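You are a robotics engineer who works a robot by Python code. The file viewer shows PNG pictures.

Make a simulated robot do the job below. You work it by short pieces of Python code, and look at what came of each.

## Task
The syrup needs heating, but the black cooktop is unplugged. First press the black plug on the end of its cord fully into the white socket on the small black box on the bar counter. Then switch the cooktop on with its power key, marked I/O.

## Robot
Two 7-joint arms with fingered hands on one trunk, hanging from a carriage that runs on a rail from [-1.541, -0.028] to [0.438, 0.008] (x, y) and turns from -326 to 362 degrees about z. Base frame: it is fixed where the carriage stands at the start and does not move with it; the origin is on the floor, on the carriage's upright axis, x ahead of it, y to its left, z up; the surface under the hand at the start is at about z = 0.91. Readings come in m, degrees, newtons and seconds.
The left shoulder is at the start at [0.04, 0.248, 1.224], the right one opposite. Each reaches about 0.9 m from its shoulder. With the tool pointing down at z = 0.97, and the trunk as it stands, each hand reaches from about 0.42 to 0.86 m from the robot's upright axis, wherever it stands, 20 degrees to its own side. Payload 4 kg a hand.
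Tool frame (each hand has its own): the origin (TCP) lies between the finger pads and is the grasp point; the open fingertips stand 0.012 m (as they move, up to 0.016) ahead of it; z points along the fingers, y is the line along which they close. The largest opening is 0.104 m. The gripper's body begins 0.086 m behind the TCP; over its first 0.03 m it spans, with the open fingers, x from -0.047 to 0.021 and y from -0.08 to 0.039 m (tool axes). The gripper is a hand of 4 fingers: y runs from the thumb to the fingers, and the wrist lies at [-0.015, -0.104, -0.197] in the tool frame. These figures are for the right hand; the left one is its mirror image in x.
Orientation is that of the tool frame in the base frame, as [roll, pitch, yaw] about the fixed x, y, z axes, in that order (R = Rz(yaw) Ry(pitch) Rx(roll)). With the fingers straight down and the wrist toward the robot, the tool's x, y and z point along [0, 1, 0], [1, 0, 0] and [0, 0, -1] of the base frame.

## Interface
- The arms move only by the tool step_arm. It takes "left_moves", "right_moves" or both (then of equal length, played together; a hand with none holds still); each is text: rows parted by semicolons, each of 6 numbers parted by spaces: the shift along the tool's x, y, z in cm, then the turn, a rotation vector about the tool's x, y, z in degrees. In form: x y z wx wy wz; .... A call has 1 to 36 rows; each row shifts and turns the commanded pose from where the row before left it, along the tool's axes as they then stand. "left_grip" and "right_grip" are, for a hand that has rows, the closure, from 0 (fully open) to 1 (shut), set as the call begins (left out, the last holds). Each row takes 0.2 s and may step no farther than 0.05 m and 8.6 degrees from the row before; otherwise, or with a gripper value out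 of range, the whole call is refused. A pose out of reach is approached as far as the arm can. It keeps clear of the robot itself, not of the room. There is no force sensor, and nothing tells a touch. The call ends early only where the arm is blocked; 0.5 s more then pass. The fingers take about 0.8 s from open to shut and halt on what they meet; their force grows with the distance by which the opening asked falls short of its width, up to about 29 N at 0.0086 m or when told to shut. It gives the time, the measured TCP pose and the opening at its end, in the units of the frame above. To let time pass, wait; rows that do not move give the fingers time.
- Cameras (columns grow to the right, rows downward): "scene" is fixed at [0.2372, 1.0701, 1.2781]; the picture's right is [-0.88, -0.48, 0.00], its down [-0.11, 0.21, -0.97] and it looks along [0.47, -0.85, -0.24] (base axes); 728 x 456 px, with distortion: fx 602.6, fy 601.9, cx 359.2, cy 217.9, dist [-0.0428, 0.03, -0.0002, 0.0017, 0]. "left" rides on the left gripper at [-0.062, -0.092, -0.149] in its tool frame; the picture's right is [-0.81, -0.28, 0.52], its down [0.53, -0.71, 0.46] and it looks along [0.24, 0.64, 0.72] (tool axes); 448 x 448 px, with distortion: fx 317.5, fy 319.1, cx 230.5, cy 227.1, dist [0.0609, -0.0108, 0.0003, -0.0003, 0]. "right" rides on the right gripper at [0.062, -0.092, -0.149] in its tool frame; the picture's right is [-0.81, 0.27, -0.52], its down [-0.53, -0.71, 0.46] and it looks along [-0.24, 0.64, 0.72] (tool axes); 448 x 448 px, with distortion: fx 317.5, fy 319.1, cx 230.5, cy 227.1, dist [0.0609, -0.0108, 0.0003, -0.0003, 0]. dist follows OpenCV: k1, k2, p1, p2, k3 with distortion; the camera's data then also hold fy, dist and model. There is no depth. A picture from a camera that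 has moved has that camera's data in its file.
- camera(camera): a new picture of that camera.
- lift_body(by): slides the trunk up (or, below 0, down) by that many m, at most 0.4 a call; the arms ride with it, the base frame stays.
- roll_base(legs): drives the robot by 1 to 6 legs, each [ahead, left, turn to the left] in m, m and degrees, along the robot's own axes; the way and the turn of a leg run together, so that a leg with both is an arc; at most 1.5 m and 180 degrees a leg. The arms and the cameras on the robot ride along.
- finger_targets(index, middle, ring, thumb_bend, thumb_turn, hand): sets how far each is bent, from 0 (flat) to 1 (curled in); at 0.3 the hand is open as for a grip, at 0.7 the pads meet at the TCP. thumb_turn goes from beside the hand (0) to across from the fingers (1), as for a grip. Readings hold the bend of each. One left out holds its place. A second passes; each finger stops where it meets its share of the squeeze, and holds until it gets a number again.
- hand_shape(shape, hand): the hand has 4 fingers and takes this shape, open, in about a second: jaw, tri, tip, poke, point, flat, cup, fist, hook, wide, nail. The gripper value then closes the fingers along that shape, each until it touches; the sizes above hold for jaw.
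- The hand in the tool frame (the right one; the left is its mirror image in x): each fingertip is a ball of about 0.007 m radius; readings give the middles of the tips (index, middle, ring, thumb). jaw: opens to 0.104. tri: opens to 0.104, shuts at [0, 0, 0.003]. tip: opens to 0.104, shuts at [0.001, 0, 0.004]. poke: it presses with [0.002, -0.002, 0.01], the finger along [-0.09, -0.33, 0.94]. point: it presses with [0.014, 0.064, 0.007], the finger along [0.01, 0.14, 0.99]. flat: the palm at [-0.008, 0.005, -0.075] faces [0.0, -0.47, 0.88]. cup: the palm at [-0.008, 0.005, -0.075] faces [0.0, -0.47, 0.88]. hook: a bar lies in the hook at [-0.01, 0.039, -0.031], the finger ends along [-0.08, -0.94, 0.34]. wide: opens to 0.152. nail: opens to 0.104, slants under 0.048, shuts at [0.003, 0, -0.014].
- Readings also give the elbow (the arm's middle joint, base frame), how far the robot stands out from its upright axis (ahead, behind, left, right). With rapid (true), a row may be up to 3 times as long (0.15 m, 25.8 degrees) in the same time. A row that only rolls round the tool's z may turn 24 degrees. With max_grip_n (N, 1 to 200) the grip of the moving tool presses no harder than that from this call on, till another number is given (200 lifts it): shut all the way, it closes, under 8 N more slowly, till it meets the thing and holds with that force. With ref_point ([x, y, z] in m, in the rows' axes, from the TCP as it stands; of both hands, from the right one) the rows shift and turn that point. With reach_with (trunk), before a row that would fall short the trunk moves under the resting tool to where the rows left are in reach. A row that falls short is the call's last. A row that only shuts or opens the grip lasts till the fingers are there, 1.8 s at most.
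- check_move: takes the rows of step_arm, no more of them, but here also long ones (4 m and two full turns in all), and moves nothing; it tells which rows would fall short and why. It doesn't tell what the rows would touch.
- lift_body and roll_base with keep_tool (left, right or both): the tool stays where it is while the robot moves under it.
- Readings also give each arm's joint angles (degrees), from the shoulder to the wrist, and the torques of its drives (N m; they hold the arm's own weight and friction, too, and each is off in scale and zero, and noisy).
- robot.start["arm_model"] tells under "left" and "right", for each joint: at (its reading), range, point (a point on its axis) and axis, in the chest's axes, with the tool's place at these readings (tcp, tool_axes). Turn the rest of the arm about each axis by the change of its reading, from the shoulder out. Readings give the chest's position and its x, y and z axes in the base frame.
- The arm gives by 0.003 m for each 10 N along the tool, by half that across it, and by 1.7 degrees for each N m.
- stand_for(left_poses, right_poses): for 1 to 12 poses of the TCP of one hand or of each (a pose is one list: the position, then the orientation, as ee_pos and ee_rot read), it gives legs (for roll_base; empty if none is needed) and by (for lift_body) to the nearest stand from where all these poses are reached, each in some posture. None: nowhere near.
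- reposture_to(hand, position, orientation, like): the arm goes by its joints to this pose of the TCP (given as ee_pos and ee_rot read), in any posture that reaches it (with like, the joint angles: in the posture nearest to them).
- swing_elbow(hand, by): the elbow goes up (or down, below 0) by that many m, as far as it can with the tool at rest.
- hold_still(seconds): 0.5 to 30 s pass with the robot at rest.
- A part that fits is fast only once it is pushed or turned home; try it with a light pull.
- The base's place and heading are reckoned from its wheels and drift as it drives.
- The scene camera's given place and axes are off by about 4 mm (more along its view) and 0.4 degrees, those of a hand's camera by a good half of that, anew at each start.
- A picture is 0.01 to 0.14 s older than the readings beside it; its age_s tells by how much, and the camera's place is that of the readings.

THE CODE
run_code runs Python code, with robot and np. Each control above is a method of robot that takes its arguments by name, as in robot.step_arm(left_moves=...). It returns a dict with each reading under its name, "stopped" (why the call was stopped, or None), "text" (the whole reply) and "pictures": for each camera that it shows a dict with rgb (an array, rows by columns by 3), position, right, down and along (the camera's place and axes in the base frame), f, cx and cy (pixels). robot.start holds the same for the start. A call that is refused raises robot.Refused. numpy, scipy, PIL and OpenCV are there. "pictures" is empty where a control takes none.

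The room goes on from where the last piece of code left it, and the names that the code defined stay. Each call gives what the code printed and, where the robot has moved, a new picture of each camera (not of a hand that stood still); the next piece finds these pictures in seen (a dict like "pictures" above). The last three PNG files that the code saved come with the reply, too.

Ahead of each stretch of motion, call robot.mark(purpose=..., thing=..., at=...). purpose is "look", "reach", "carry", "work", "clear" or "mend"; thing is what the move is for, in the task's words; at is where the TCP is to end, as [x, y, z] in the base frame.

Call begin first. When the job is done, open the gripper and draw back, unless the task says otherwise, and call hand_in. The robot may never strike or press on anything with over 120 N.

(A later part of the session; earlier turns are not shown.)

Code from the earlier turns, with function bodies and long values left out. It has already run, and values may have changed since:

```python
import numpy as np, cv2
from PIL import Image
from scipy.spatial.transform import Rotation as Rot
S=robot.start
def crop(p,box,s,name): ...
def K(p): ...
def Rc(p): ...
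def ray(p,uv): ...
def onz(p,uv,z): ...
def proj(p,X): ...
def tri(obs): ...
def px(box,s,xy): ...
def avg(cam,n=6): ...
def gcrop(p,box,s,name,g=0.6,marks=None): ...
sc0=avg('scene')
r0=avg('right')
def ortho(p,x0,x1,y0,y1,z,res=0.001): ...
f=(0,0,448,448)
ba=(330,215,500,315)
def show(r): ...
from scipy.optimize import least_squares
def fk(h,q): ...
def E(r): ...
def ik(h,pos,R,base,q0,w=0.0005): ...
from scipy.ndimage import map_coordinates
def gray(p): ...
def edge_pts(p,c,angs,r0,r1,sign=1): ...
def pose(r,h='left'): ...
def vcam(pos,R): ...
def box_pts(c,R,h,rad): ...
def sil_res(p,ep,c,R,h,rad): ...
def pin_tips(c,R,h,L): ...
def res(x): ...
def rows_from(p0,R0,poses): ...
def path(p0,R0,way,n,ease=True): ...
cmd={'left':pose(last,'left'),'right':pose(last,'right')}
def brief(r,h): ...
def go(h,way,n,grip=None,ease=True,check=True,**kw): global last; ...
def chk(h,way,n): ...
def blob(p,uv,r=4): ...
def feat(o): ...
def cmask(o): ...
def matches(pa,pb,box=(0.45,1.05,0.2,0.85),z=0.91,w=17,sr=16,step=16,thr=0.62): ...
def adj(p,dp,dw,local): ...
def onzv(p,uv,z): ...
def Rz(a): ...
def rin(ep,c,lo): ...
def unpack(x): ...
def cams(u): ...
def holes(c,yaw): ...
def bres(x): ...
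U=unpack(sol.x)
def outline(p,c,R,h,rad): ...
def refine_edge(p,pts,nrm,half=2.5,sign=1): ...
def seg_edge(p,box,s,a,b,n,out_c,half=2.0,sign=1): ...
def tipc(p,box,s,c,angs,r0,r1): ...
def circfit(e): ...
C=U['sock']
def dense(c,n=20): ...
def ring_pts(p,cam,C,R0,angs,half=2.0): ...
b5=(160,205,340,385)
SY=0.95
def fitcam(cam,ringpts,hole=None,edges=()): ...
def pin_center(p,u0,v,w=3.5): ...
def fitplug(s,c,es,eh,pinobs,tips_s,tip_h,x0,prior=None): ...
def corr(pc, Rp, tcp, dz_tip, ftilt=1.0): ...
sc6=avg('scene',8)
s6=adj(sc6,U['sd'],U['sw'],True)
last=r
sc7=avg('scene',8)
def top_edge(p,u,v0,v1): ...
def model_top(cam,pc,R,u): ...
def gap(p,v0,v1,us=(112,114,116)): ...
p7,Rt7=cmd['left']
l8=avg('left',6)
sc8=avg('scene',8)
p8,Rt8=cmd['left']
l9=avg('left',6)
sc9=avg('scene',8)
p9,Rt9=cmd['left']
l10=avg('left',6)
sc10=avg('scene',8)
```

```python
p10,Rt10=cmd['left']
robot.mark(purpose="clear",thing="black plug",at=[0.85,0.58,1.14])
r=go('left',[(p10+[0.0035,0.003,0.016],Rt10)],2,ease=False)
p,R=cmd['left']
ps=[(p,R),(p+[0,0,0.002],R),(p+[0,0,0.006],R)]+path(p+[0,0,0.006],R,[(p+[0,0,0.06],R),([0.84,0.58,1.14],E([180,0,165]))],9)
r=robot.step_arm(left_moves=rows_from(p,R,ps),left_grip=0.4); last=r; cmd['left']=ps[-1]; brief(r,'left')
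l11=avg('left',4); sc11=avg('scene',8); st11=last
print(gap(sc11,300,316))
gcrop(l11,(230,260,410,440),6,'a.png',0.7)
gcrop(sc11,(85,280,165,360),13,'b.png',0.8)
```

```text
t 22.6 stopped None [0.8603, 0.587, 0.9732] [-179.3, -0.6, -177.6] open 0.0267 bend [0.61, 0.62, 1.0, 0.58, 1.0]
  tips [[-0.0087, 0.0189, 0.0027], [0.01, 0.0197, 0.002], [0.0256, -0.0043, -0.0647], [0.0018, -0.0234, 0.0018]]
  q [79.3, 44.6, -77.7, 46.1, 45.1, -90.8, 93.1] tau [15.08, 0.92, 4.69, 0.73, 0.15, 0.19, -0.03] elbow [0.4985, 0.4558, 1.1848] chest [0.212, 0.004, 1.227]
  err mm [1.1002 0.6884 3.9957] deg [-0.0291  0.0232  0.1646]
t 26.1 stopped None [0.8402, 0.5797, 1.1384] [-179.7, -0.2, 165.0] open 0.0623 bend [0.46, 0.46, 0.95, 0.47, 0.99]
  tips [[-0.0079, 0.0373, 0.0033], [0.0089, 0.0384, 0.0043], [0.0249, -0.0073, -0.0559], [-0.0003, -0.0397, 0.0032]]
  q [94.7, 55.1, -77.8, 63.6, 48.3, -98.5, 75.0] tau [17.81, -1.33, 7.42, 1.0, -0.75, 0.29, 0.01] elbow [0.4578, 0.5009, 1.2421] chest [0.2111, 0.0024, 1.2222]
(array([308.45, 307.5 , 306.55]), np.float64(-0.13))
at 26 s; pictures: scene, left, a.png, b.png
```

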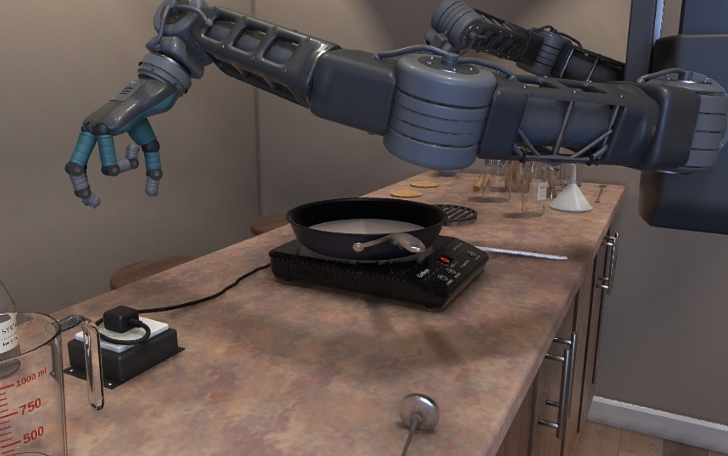

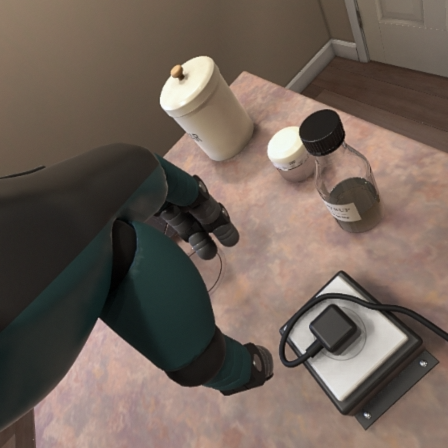

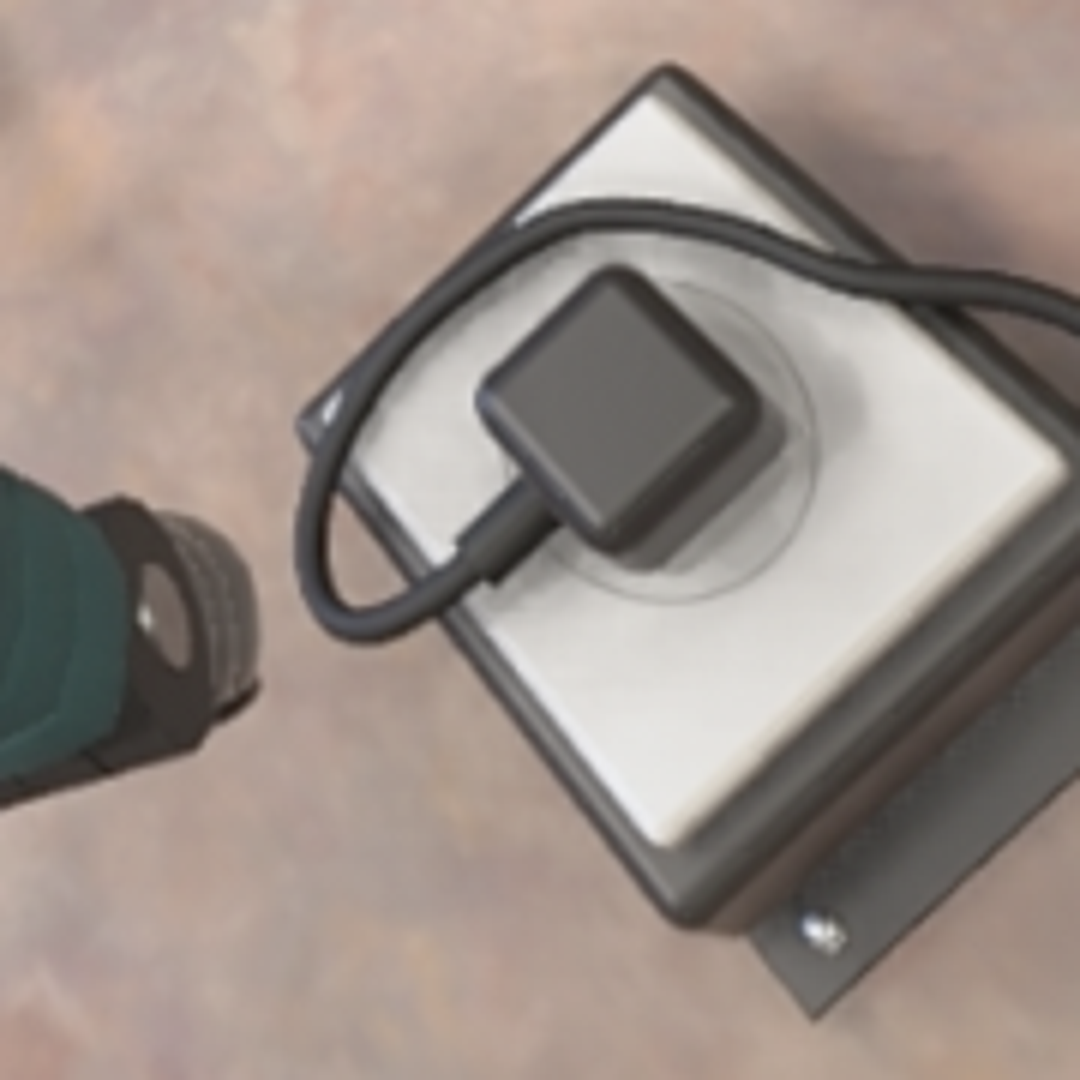

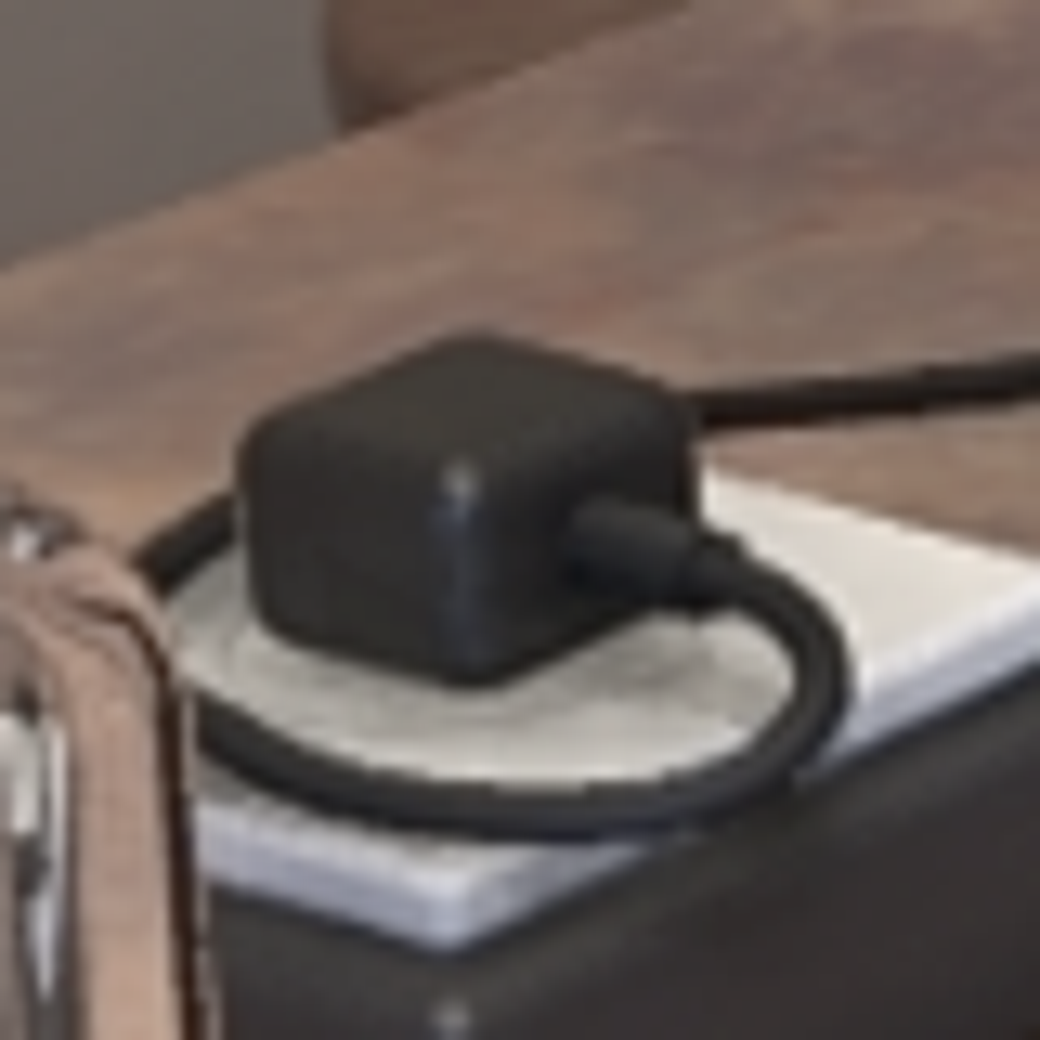

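```python
s_,a0_,a1_,a2_=cams(U)
pts=dict(IO=[(s_,px(ba,8,(1130,308))),(r0,px(f,3,(372,913)))],
 plus=[(s_,px(ba,8,(966,446))),(a0_,px(f,3,(1233,302))),(r0,px(f,3,(71,763)))],
 plus2=[(s_,px(ba,8,(966,446))),(a0_,px(f,3,(1233,302)))],
 minus=[(s_,px(ba,8,(901,502))),(a0_,px(f,3,(1143,366)))],
 d_backleft=[(s_,px(ba,8,(860,360))),(r0,px(f,3,(180,711)))],
 d_backright=[(s_,px(ba,8,(917,318))),(r0,px(f,3,(272,756)))],
 d_frontright=[(s_,px(ba,8,(985,355))),(r0,px(f,3,(244,799)))],
 d_frontleft=[(s_,px(ba,8,(930,397))),(r0,px(f,3,(149,753)))])
for k,v in pts.items(): print(k,tri(v))
# pan rim
rim_r=np.array([px(f,3,q) for q in [(240,132),(450,180),(640,320),(738,520),(690,675),(560,722),(400,712),(200,610),(50,450),(8,310),(80,180)]])
rim_s=np.array([(286.5,215),(300,204),(365,197.5),(430,204),(447,216),(420,229),(360,234),(310,228)])
def rr(x):
    return np.r_[np.linalg.norm(onzv(r0,rim_r,x[2])[:,:2]-x[:2],axis=1)-x[3],0.3*(np.linalg.norm(onzv(s_,rim_s,x[2])[:,:2]-x[:2],axis=1)-x[3])]*1000
pf=least_squares(rr,[0.72,0.1,1.03,0.13]); print('pan',pf.x,pf.fun.round(1))
def Rtilt(t,yaw=90): return Rz(yaw-90)@Rot.from_euler('y',-t,degrees=True).as_matrix()@E([180,0,90])
for t in (15,20,30):
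    R=Rtilt(t); print(t,R[:,2],R@[-0.09,-0.33,0.94])
    for bx in (0.0,0.05,0.1):
        q,e,P=ik('right',[0.57,0.03,0.955],R,(bx,0,1.224),np.array(S['right_joint angles'])); print('  ',bx,q.round(),round(e,3),P[3].round(3),P[5].round(3))
    eul=Rot.from_matrix(R).as_euler('xyz',degrees=True)
    print(robot.stand_for(right_poses=[[0.57,0.03,0.955,*eul]])['text'])
```

```text
IO (array([0.5657, 0.0317, 0.9546]), [array([0.81, 0.32]), array([ 0.56, -1.41])])
plus (array([0.5644, 0.1465, 0.9548]), [array([0.46, 0.34]), array([1.53, 0.07]), array([ 0.15, -2.43])])
plus2 (array([0.5648, 0.1481, 0.9559]), [array([-0.03, -0.06]), array([0.05, 0.08])])
minus (array([0.5636, 0.1887, 0.9557]), [array([0.11, 0.09]), array([-0.1 , -0.13])])
d_backleft (array([0.595 , 0.1285, 0.9641]), [array([0.9 , 0.49]), array([ 0.72, -1.53])])
d_backright (array([0.5958, 0.0936, 0.9645]), [array([0.51, 0.26]), array([ 0.39, -0.87])])
d_frontright (array([0.5794, 0.0929, 0.958 ]), [array([0.69, 0.32]), array([ 0.54, -1.17])])
d_frontleft (array([0.5786, 0.1282, 0.9581]), [array([0.99, 0.49]), array([ 0.82, -1.69])])
pan [0.7381 0.113  1.0286 0.146 ] [ 0.2  0.2 -2.7 -1.7  3.8  0.   0.3 -2.1 -0.6  1.1  0.   2.2  3.9 -0.1
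  0.1 -1.2 -1.5  0.6  0.9]
15 [ 0.2588 -0.     -0.9659] [-0.0755 -0.09   -0.9934]
   0.0 [  90.   18. -107.  102. -147.   76.  -80.] 0.0 [ 0.358 -0.318  1.218] [0.418 0.015 1.118]
   0.05 [  91.   19. -108.  111. -148.   83.  -75.] 0.0 [ 0.407 -0.323  1.22 ] [0.418 0.015 1.118]
   0.1 [  91.   18. -109.  119. -148.   89.  -70.] 0.0 [ 0.457 -0.32   1.222] [0.418 0.015 1.118]
legs: []
by: 0.0
20 [ 0.342  -0.     -0.9397] [ 0.0114 -0.09   -0.9962]
   0.0 [  90.   17. -108.  104. -153.   78.  -76.] 0.0 [ 0.358 -0.317  1.215] [0.404 0.015 1.105]
   0.05 [  91.   18. -110.  113. -154.   85.  -72.] 0.0 [ 0.408 -0.319  1.218] [0.404 0.015 1.105]
   0.1 [  91.   17. -111.  120. -154.   92.  -67.] 0.0 [ 0.459 -0.314  1.22 ] [0.404 0.015 1.105]
legs: []
by: 0.0
30 [ 0.5   -0.    -0.866] [ 0.1842 -0.09   -0.9791]
   0.0 [  91.   15. -115.  106. -164.   82.  -67.] 0.0 [ 0.361 -0.306  1.218] [0.381 0.015 1.074]
   0.05 [  92.   15. -116.  114. -164.   90.  -64.] 0.0 [ 0.411 -0.304  1.221] [0.381 0.015 1.074]
   0.1 [  91.   14. -117.  121. -164.   98.  -61.] 0.0 [ 0.462 -0.296  1.218] [0.381 0.015 1.074]
legs: []
by: 0.0
at 26 s; pictures: scene
```

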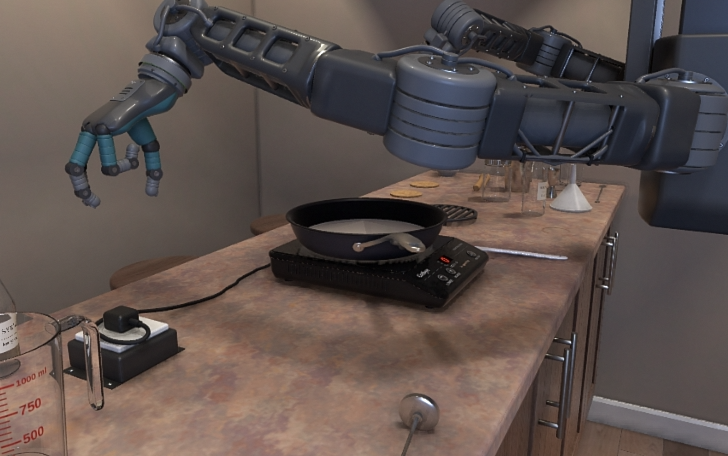

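```python
print(onz(s_,px(ba,8,(1130,308)),0.9558),onz(r0,px(f,3,(372,913)),0.9558),onz(r0,px(f,3,(71,763)),0.9559))
KEY=np.array([0.5665,0.0325,0.9558]); N=np.array([-np.sin(np.radians(18)),0,np.cos(np.radians(18))])
cmd['right']=pose(last,'right'); print(cmd['right'][0], last['right_joint angles'])
PK=np.array([0.002,-0.002,0.010])
for t,yaw in ((20,90),(20,110),(22,120)):
    R=Rtilt(t,yaw); T=KEY-R@PK
    way=[([0.60,0.02,1.14],Rtilt(t*0.6,90+(yaw-90)*0.6)),(T+N*0.06,R),(T-N*0.006,R)]
    print(t,yaw); chk('right',way,20)
    q,e,P=ik('right',T,R,(0.21,0,1.224),np.array(S['right_joint angles'])); print('  ',q.round(),round(e,3),P[3].round(3),P[5].round(3))
```

```text
[0.5665 0.0341 0.9558] [0.5635 0.0315 0.9558] [0.5618 0.1448 0.9559]
[0.7306 0.0103 1.1721] [109.4, 23.4, -87.6, 103.0, -106.7, 89.2, -100.5]
20 90
every row is in reach
right fingertips at the last pose, as now bent (base frame): [[0.622, 0.037, 0.978], [0.623, 0.02, 0.978], [0.621, 0.003, 0.982], [0.511, 0.031, 0.939]]
   [  93.    9. -112.  135. -149.  109.  -54.] 0.0 [ 0.575 -0.27   1.227] [0.399 0.015 1.115]
20 110
right hand would fall short: row 13, 14, 15 (row 13: joint 4 at its end (1 is at the shoulder); short by 0.021 m and 2.0 degrees; another posture of the arm reaches the last pose; with reach_with the robot looks for a place from which the rows are in reach)
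right fingertips at the last pose, as now bent (base frame): [[0.617, 0.055, 0.978], [0.624, 0.04, 0.977], [0.628, 0.023, 0.981], [0.515, 0.012, 0.939]]
   [  91.   23. -114.  141. -164.   90.  -72.] 0.0 [ 0.56  -0.346  1.217] [ 0.415 -0.041  1.115]
22 120
right hand would fall short: row 12, 13, 14, 15 (row 12: joint 4 at its end (1 is at the shoulder); short by 0.023 m and 2.0 degrees; another posture of the arm reaches the last pose; with reach_with the robot looks for a place from which the rows are in reach)
right fingertips at the last pose, as now bent (base frame): [[0.611, 0.063, 0.98], [0.621, 0.049, 0.979], [0.628, 0.033, 0.983], [0.52, 0.003, 0.937]]
   [ 133.   -3. -140.  143. -164.   67.  -29.] 0.005 [ 0.504 -0.206  1.425] [ 0.426 -0.068  1.11 ]
at 26 s; pictures: scene
```

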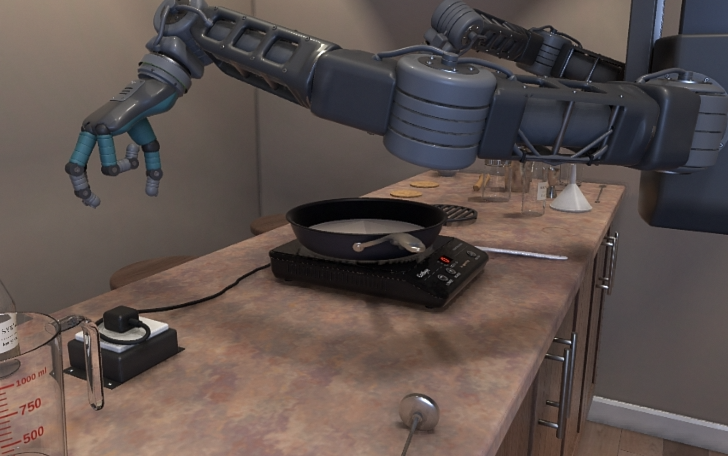

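```python
RK=Rtilt(20,90); TK=KEY-RK@PK
robot.mark(purpose="reach",thing="power key I/O",at=(TK+N*0.03).tolist())
r=robot.roll_base(legs=[[-0.17,-0.003,0]]); last=r; brief(r,'right'); print(r['robot x, y, heading'])
r=robot.hand_shape(shape="poke",hand="right"); last=r; brief(r,'right')
cmd['right']=pose(last,'right'); cmd['left']=pose(last,'left')
way=[([0.545,0.024,1.07],Rtilt(15,90)),(TK+N*0.03,RK)]
r=go('right',way,11)
r12=avg('right',6); sc12=avg('scene',6); st12=last
gcrop(r12,(100,150,350,400),4,'a.png',0.7)
gcrop(sc12,(400,170,560,300),7,'b.png',0.7)
```

```text
t 27.9 stopped None [0.559, 0.0082, 1.1719] [-179.9, 0.0, 90.1] open 0.1034 bend [0.3, 0.3, 0.3, 0.3, 0.97]
  tips [[0.0071, 0.0575, 0.0027], [-0.0113, 0.0586, 0.0041], [-0.028, 0.0583, 0.0002], [0.0003, -0.0591, 0.0019]]
  q [109.4, 23.4, -87.6, 103.0, -106.7, 89.2, -100.5] tau [16.02, 0.15, 7.68, -2.46, -0.62, 0.02, -0.12] elbow [0.3744, -0.3506, 1.3264] chest [0.0404, 0.0003, 1.2206]
[0.0376, 0.0012, -0.0]
t 29.5 stopped None [0.5584, 0.0085, 1.1726] [-179.9, 0.0, 90.1] open 0.0002 bend [0.7, 0.9, 0.93, 1.0, 0.92]
  tips [[0.002, 0.0032, 0.0032], [-0.0092, -0.0041, -0.0425], [-0.025, -0.0069, -0.0517], [0.0114, -0.0001, -0.0359]]
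  q [109.4, 23.4, -87.6, 103.0, -106.7, 89.2, -100.5] tau [16.74, 0.55, 7.63, -2.83, -0.5, 0.01, -0.14] elbow [0.3722, -0.3483, 1.3263] chest [0.0399, 0.0005, 1.2206]
t 32.2 stopped None [0.5572, 0.03, 0.9935] [160.1, -0.1, 90.1] open 0.0002 bend [0.71, 0.93, 0.95, 1.0, 1.0]
  tips [[0.0028, -0.0025, 0.0016], [-0.0094, -0.0042, -0.047], [-0.0251, -0.0075, -0.0545], [0.0062, -0.0025, -0.0405]]
  q [97.4, 18.3, -108.8, 115.3, -147.4, 85.3, -71.7] tau [15.52, -0.71, 7.93, -0.53, -0.79, 0.33, -0.11] elbow [0.3945, -0.3203, 1.2519] chest [0.0399, 0.0004, 1.2206]
  err mm [ 1.5113 -0.5    -0.9127] deg [0.0999 0.1001 0.1001]
at 32 s; pictures: scene, right, left, a.png, b.png
```

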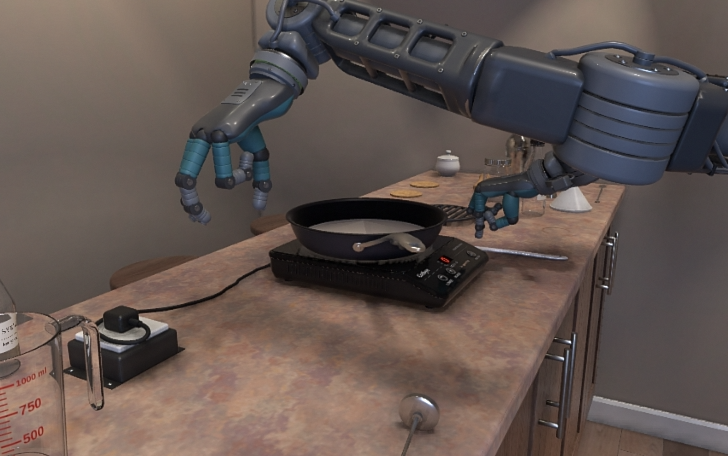

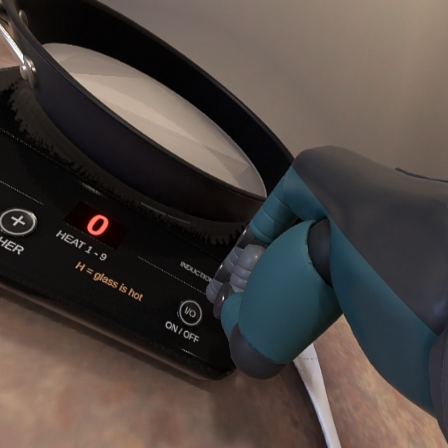

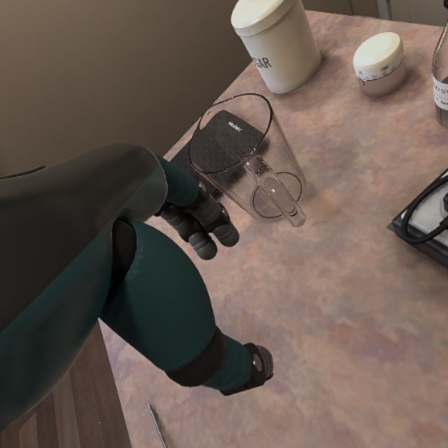

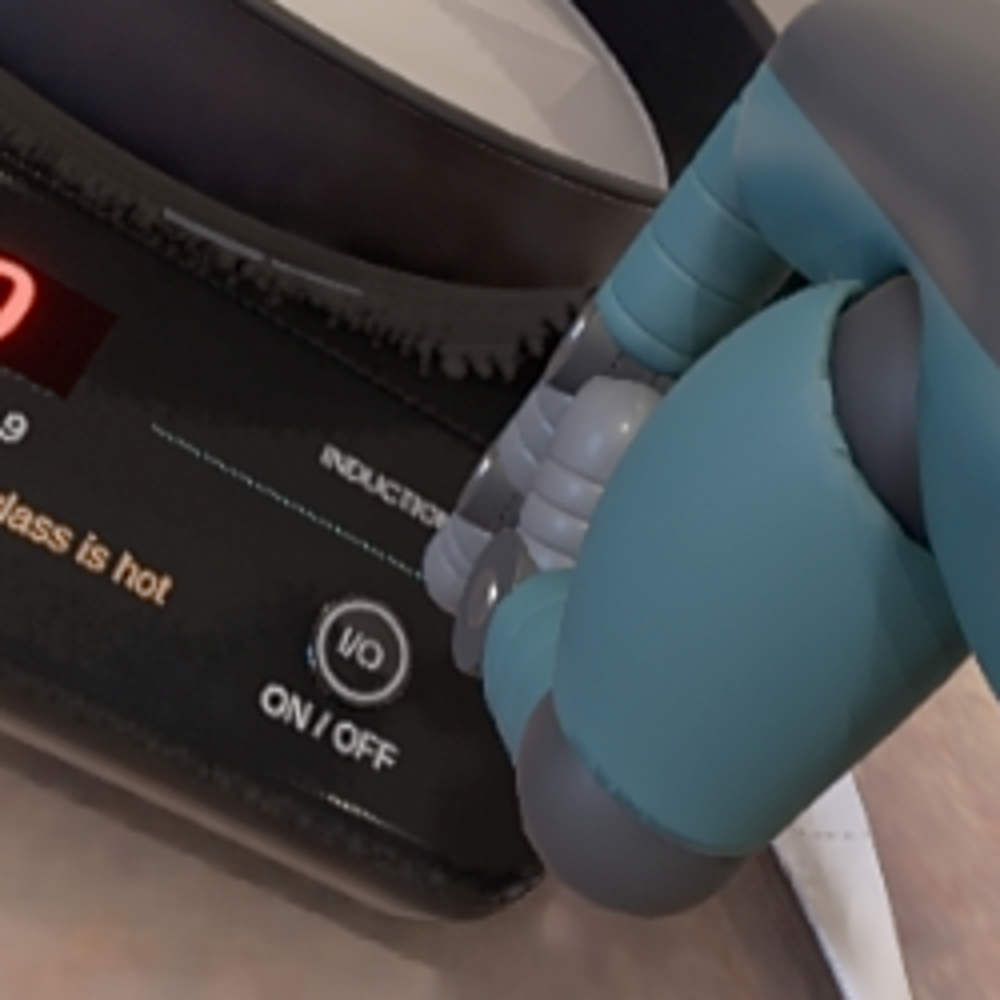

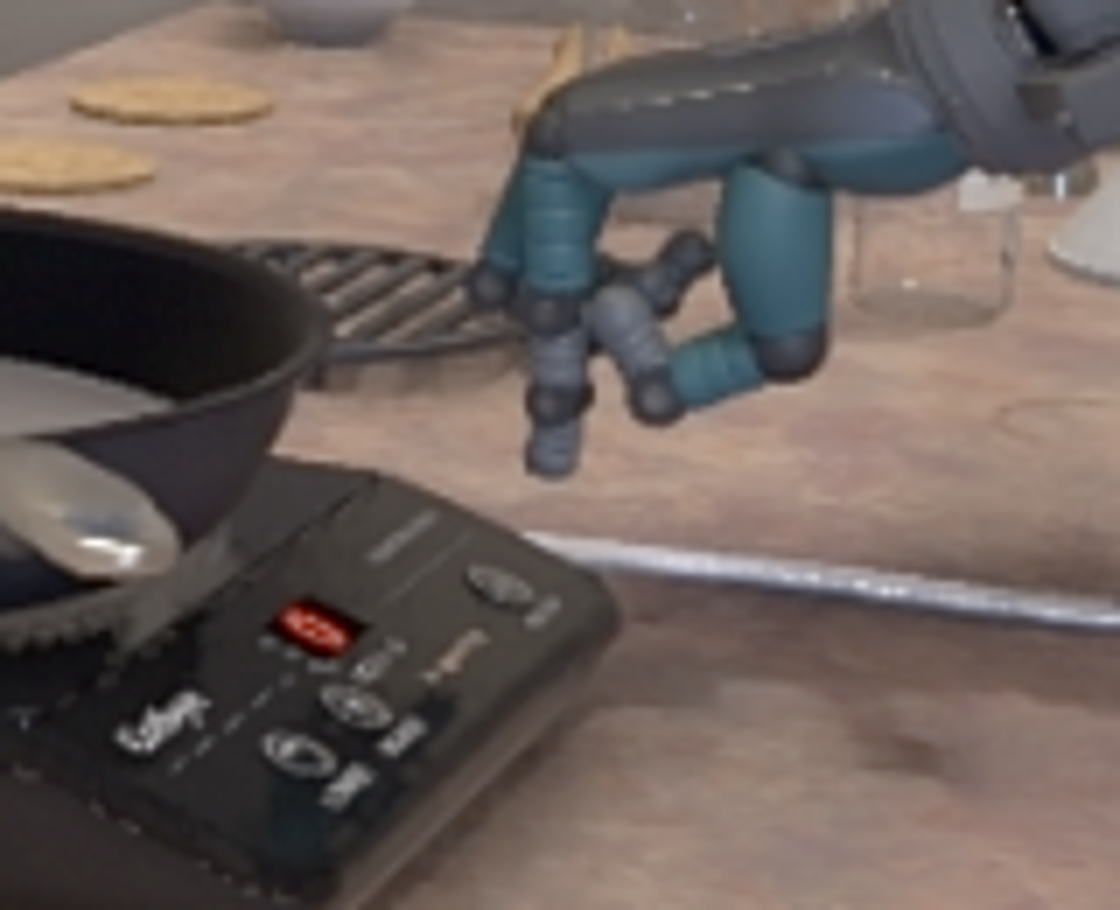

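```python
bA=(100,150,350,400); bB=(400,170,560,300)
key,e=tri([(r12,px(bA,4,(361,651))),(s_,px(ba,8,(1130,308)))]); print('key',key,e)
tip,e=tri([(r12,px(bA,4,(468,570))),(s_,px(bB,7,(553,452)))]); print('tip',tip,e)
p,R=pose(st12,'right'); tr=p+R@np.array(st12['right_fingertips'][0]); print('read tip',tr,proj(r12,tr),px(bA,4,(468,570)),proj(s_,tr),px(bB,7,(553,452)))
d=key+N*0.007-tip; print('to touch',d*1000,'along N',d@N*1000,'across',(d-N*(d@N))*1000)
```

```text
key [0.5667 0.0313 0.9542] [array([ 0.78, -1.49]), array([0.36, 0.4 ])]
tip [0.5526 0.0335 0.9926] [array([ 1.55, -2.66]), array([0.52, 0.73])]
read tip [0.5554 0.0328 0.9911] [[218.3974 288.2209]] (216.625, 292.125) [[477.7204 235.3337]] (478.57142857142856, 234.14285714285714)
to touch [ 11.9043  -2.2406 -31.7001] along N -33.827173883909616 across [ 1.4511 -2.2406  0.4715]
at 32 s; pictures: none, as the robot has not moved
```

```python
p,R=cmd['right']; T=p+np.array([0.0112,-0.002,-0.0312])
robot.mark(purpose="work",thing="power key I/O",at=T.tolist())
ps=[(T+N*k,R) for k in (0.026,0.015,0.006,0.001,-0.003,-0.0055)]
r=robot.step_arm(right_moves=rows_from(p,R,ps)); last=r; cmd['right']=ps[-1]; brief(r,'right'); print(cmd['right'][0])
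pp=r['pictures']
if 'right' not in pp: pp={'right':robot.camera(camera='right')['pictures']['right']}
pr=pp['right']
robot.mark(purpose="clear",thing="power key I/O",at=(T+N*0.03).tolist())
r=go('right',[(T+N*0.03,R)],4)
gcrop(pr,(0,130,330,400),3,'a.png',0.7)
r13=avg('right',3); gcrop(r13,(0,130,330,400),3,'b.png',0.7)
```

```text
t 33.8 stopped None [0.568, 0.0283, 0.9625] [159.8, -0.2, 90.1] open 0.0002 bend [0.71, 0.93, 0.95, 1.0, 1.0]
  tips [[0.0026, -0.0026, 0.0027], [-0.0094, -0.0042, -0.047], [-0.0251, -0.0075, -0.0545], [0.0062, -0.0025, -0.0405]]
  q [94.6, 17.6, -111.6, 112.2, -151.3, 82.6, -70.3] tau [12.92, -0.57, 5.38, -0.3, -0.01, -0.31, -0.09] elbow [0.3974, -0.3181, 1.2359] chest [0.04, 0.0003, 1.2207]
[0.5686 0.0285 0.958 ]
t 35.1 stopped None [0.5572, 0.0275, 0.9927] [160.1, 0.0, 90.1] open 0.0002 bend [0.71, 0.93, 0.95, 1.0, 1.0]
  tips [[0.0015, -0.0015, 0.0035], [-0.0094, -0.0042, -0.047], [-0.0251, -0.0075, -0.0545], [0.0062, -0.0025, -0.0405]]
  q [97.4, 18.6, -109.1, 115.3, -147.6, 84.7, -71.7] tau [16.07, 0.2, 7.59, -0.28, -0.8, 0.39, -0.11] elbow [0.3959, -0.3205, 1.2532] chest [0.0399, 0.0006, 1.2206]
  err mm [-0.4182 -1.      0.9556] deg [-0.0001  0.1     0.1   ]
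at 35 s; pictures: scene, a.png, b.png
```

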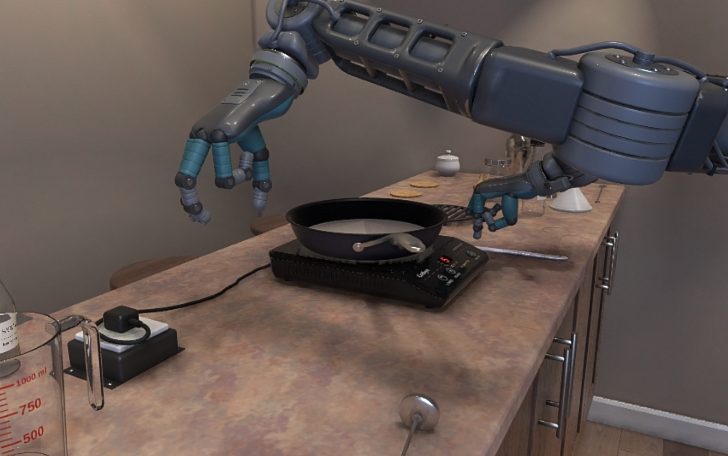

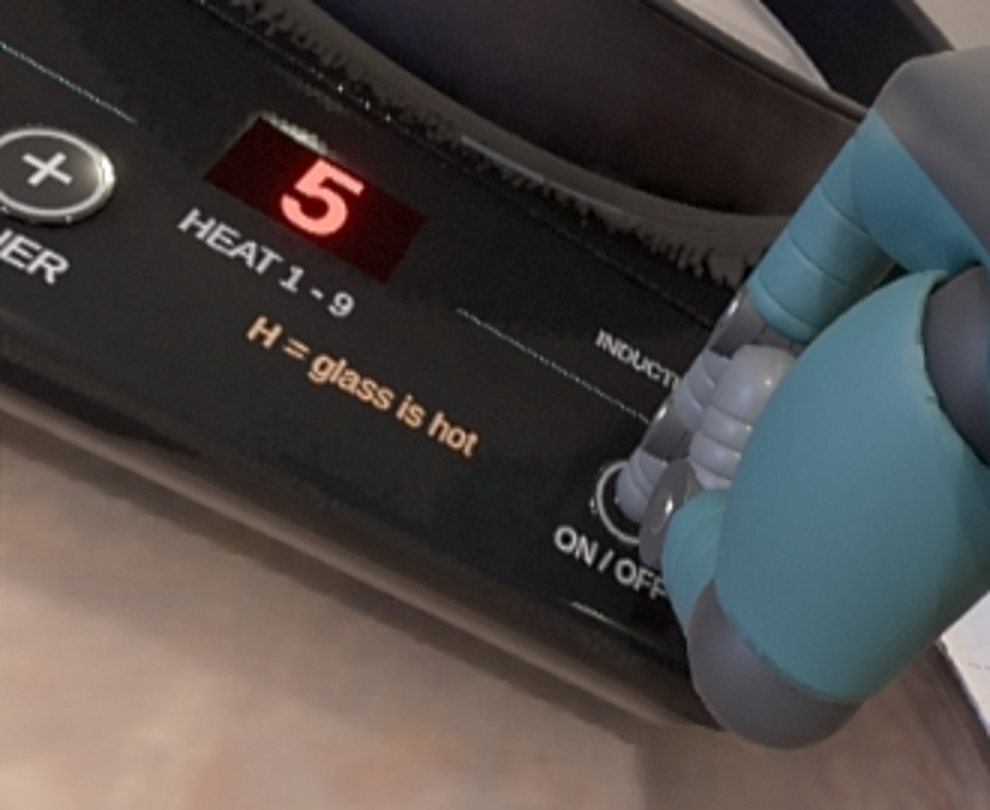

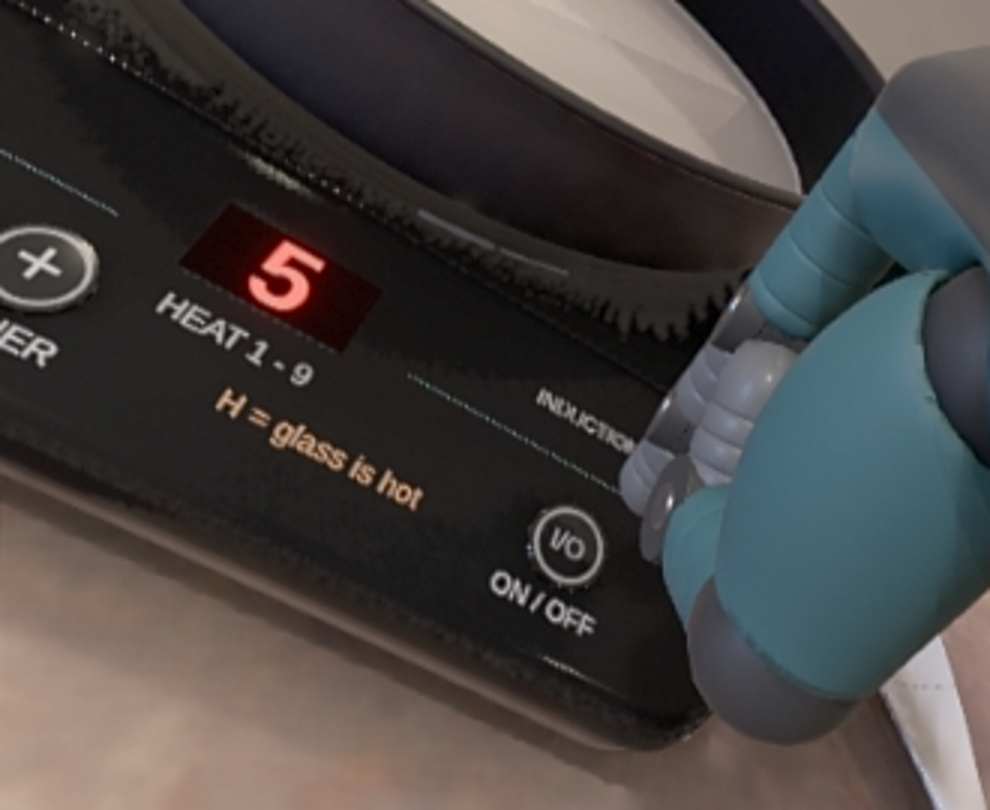

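```python
robot.mark(purpose="clear",thing="cooktop",at=[0.49,0.0,1.15])
pr_,Rr_=cmd['right']; pl_,Rl_=cmd['left']
psr=path(pr_,Rr_,[([0.49,0.0,1.15],Rtilt(5,90))],9); psl=path(pl_,Rl_,[([0.55,0.53,1.19],E([180,0,135]))],9)
r=robot.step_arm(right_moves=rows_from(pr_,Rr_,psr),left_moves=rows_from(pl_,Rl_,psl),left_grip=0.0); last=r; brief(r,'right'); brief(r,'left')
r=robot.hand_shape(shape="jaw",hand="right"); last=r; brief(r,'right')
scE=avg('scene',6); rE=avg('right',3)
print(gap(scE,300,316))
Image.fromarray(np.vstack([sc0['rgb'],scE['rgb']])).save('a.png')
gcrop(rE,(0,130,300,430),3,'b.png',0.7)
gcrop(scE,(60,280,200,400),7,'c.png',0.8)
```

```text
t 37.4 stopped None [0.4902, -0.0014, 1.1508] [174.7, -0.3, 90.2] open 0.0002 bend [0.71, 0.93, 0.95, 1.0, 1.0]
  tips [[0.0017, 0.0003, 0.0029], [-0.0094, -0.0042, -0.047], [-0.0251, -0.0075, -0.0545], [0.0062, -0.0025, -0.0405]]
  q [110.4, 27.5, -88.6, 121.0, -111.1, 92.2, -87.1] tau [14.42, -0.6, 7.46, -2.78, -0.6, 0.22, 0.08] elbow [0.3626, -0.3698, 1.3252] chest [0.04, 0.0005, 1.2206]
t 37.4 stopped None [0.5493, 0.5296, 1.19] [179.8, -0.1, 135.1] open 0.0958 bend [0.3, 0.3, 0.95, 0.34, 0.97]
  tips [[-0.0087, 0.0591, 0.0027], [0.0087, 0.0589, 0.0041], [0.0249, -0.0073, -0.0559], [0.0002, -0.0581, 0.0023]]
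  q [94.7, 80.3, -69.4, 102.3, 61.9, -97.4, 58.6] tau [11.2, -0.63, 8.77, 0.15, -0.49, 0.29, 0.11] elbow [0.1607, 0.5632, 1.2388] chest [0.04, 0.0005, 1.2206]
t 38.3 stopped None [0.4901, -0.0012, 1.1504] [174.7, -0.3, 90.2] open 0.0927 bend [0.34, 0.36, 0.37, 0.35, 0.98]
  tips [[0.005, 0.0517, 0.0049], [-0.0103, 0.0514, 0.0036], [-0.0273, 0.0514, 0.0005], [-0.0004, -0.057, 0.002]]
  q [110.4, 27.5, -88.7, 121.1, -111.1, 92.1, -87.1] tau [14.3, -0.29, 7.63, -2.85, -0.79, 0.16, -0.09] elbow [0.3626, -0.3698, 1.3252] chest [0.0399, 0.0005, 1.2206]
(array([308.45, 307.5 , 306.5 ]), np.float64(-0.11))
at 39 s; pictures: scene, right, left, a.png, b.png, c.png
```

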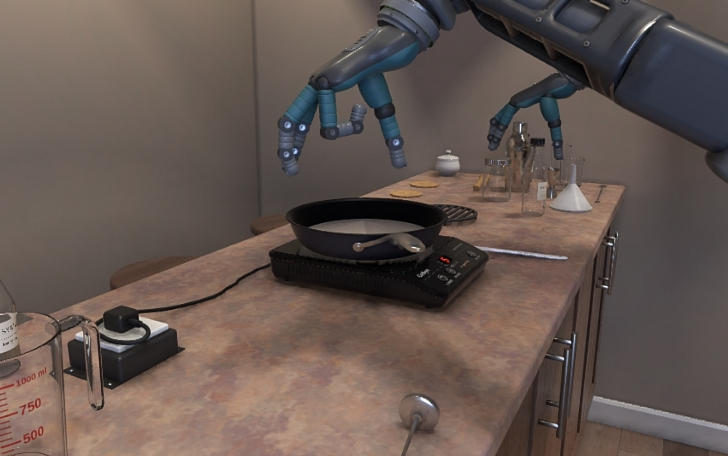

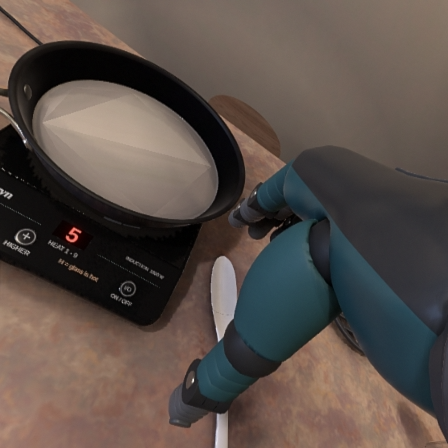

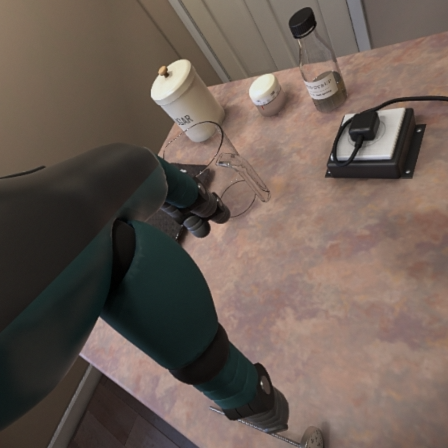

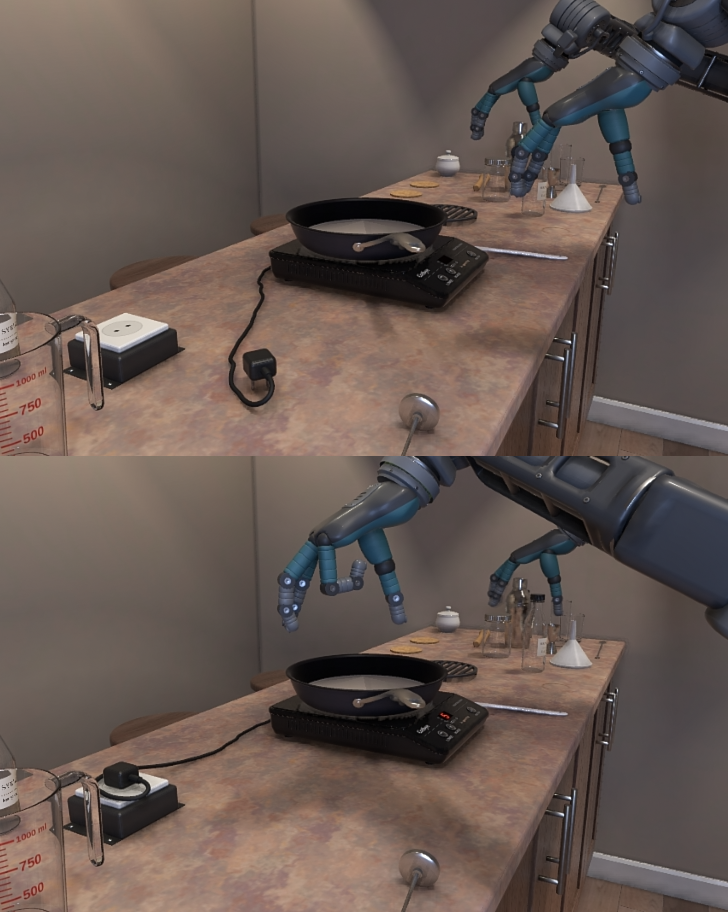

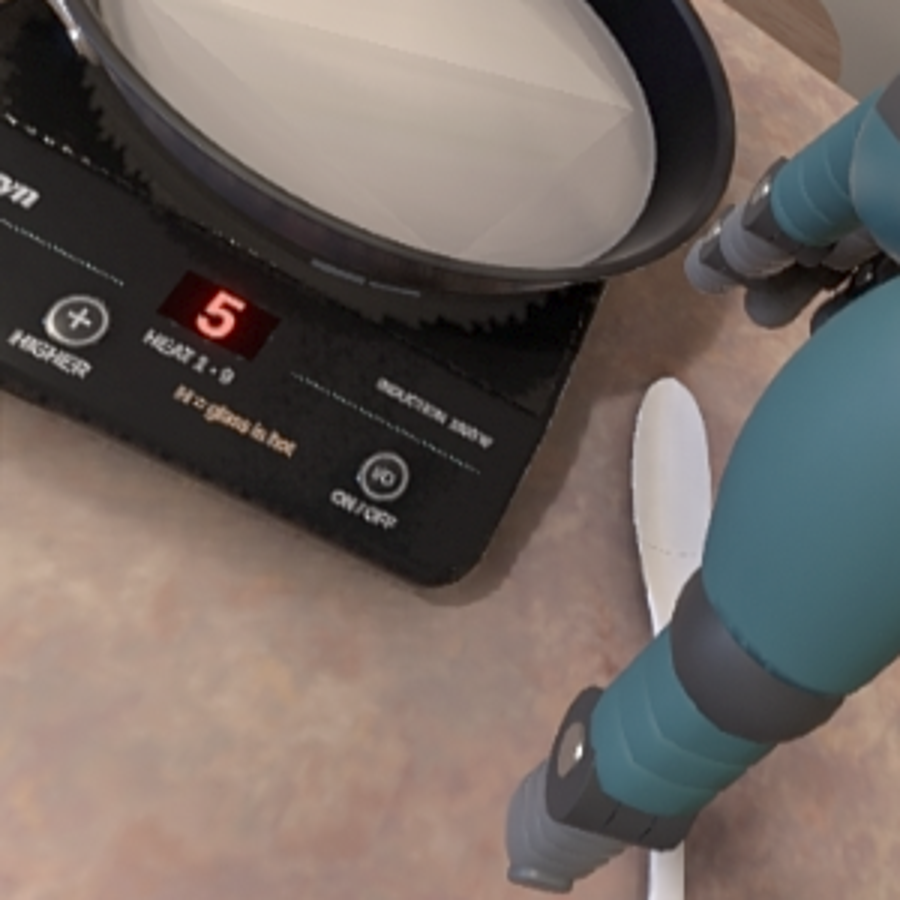

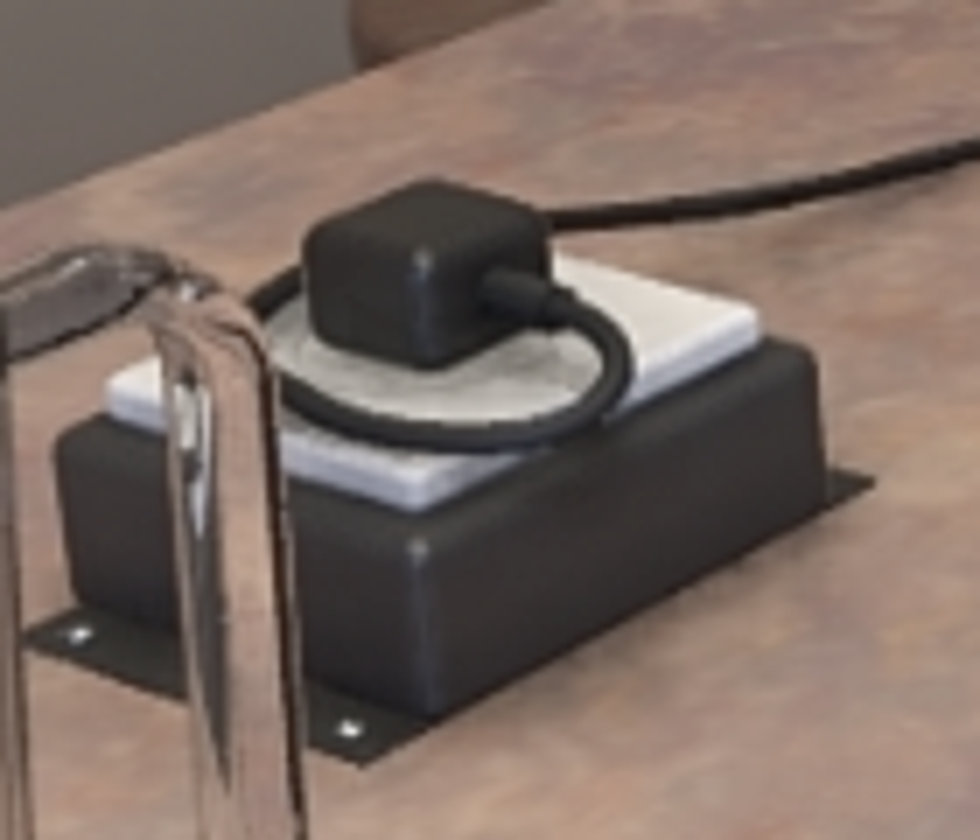

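Request:
hand_in()

```text
Handed in.
```

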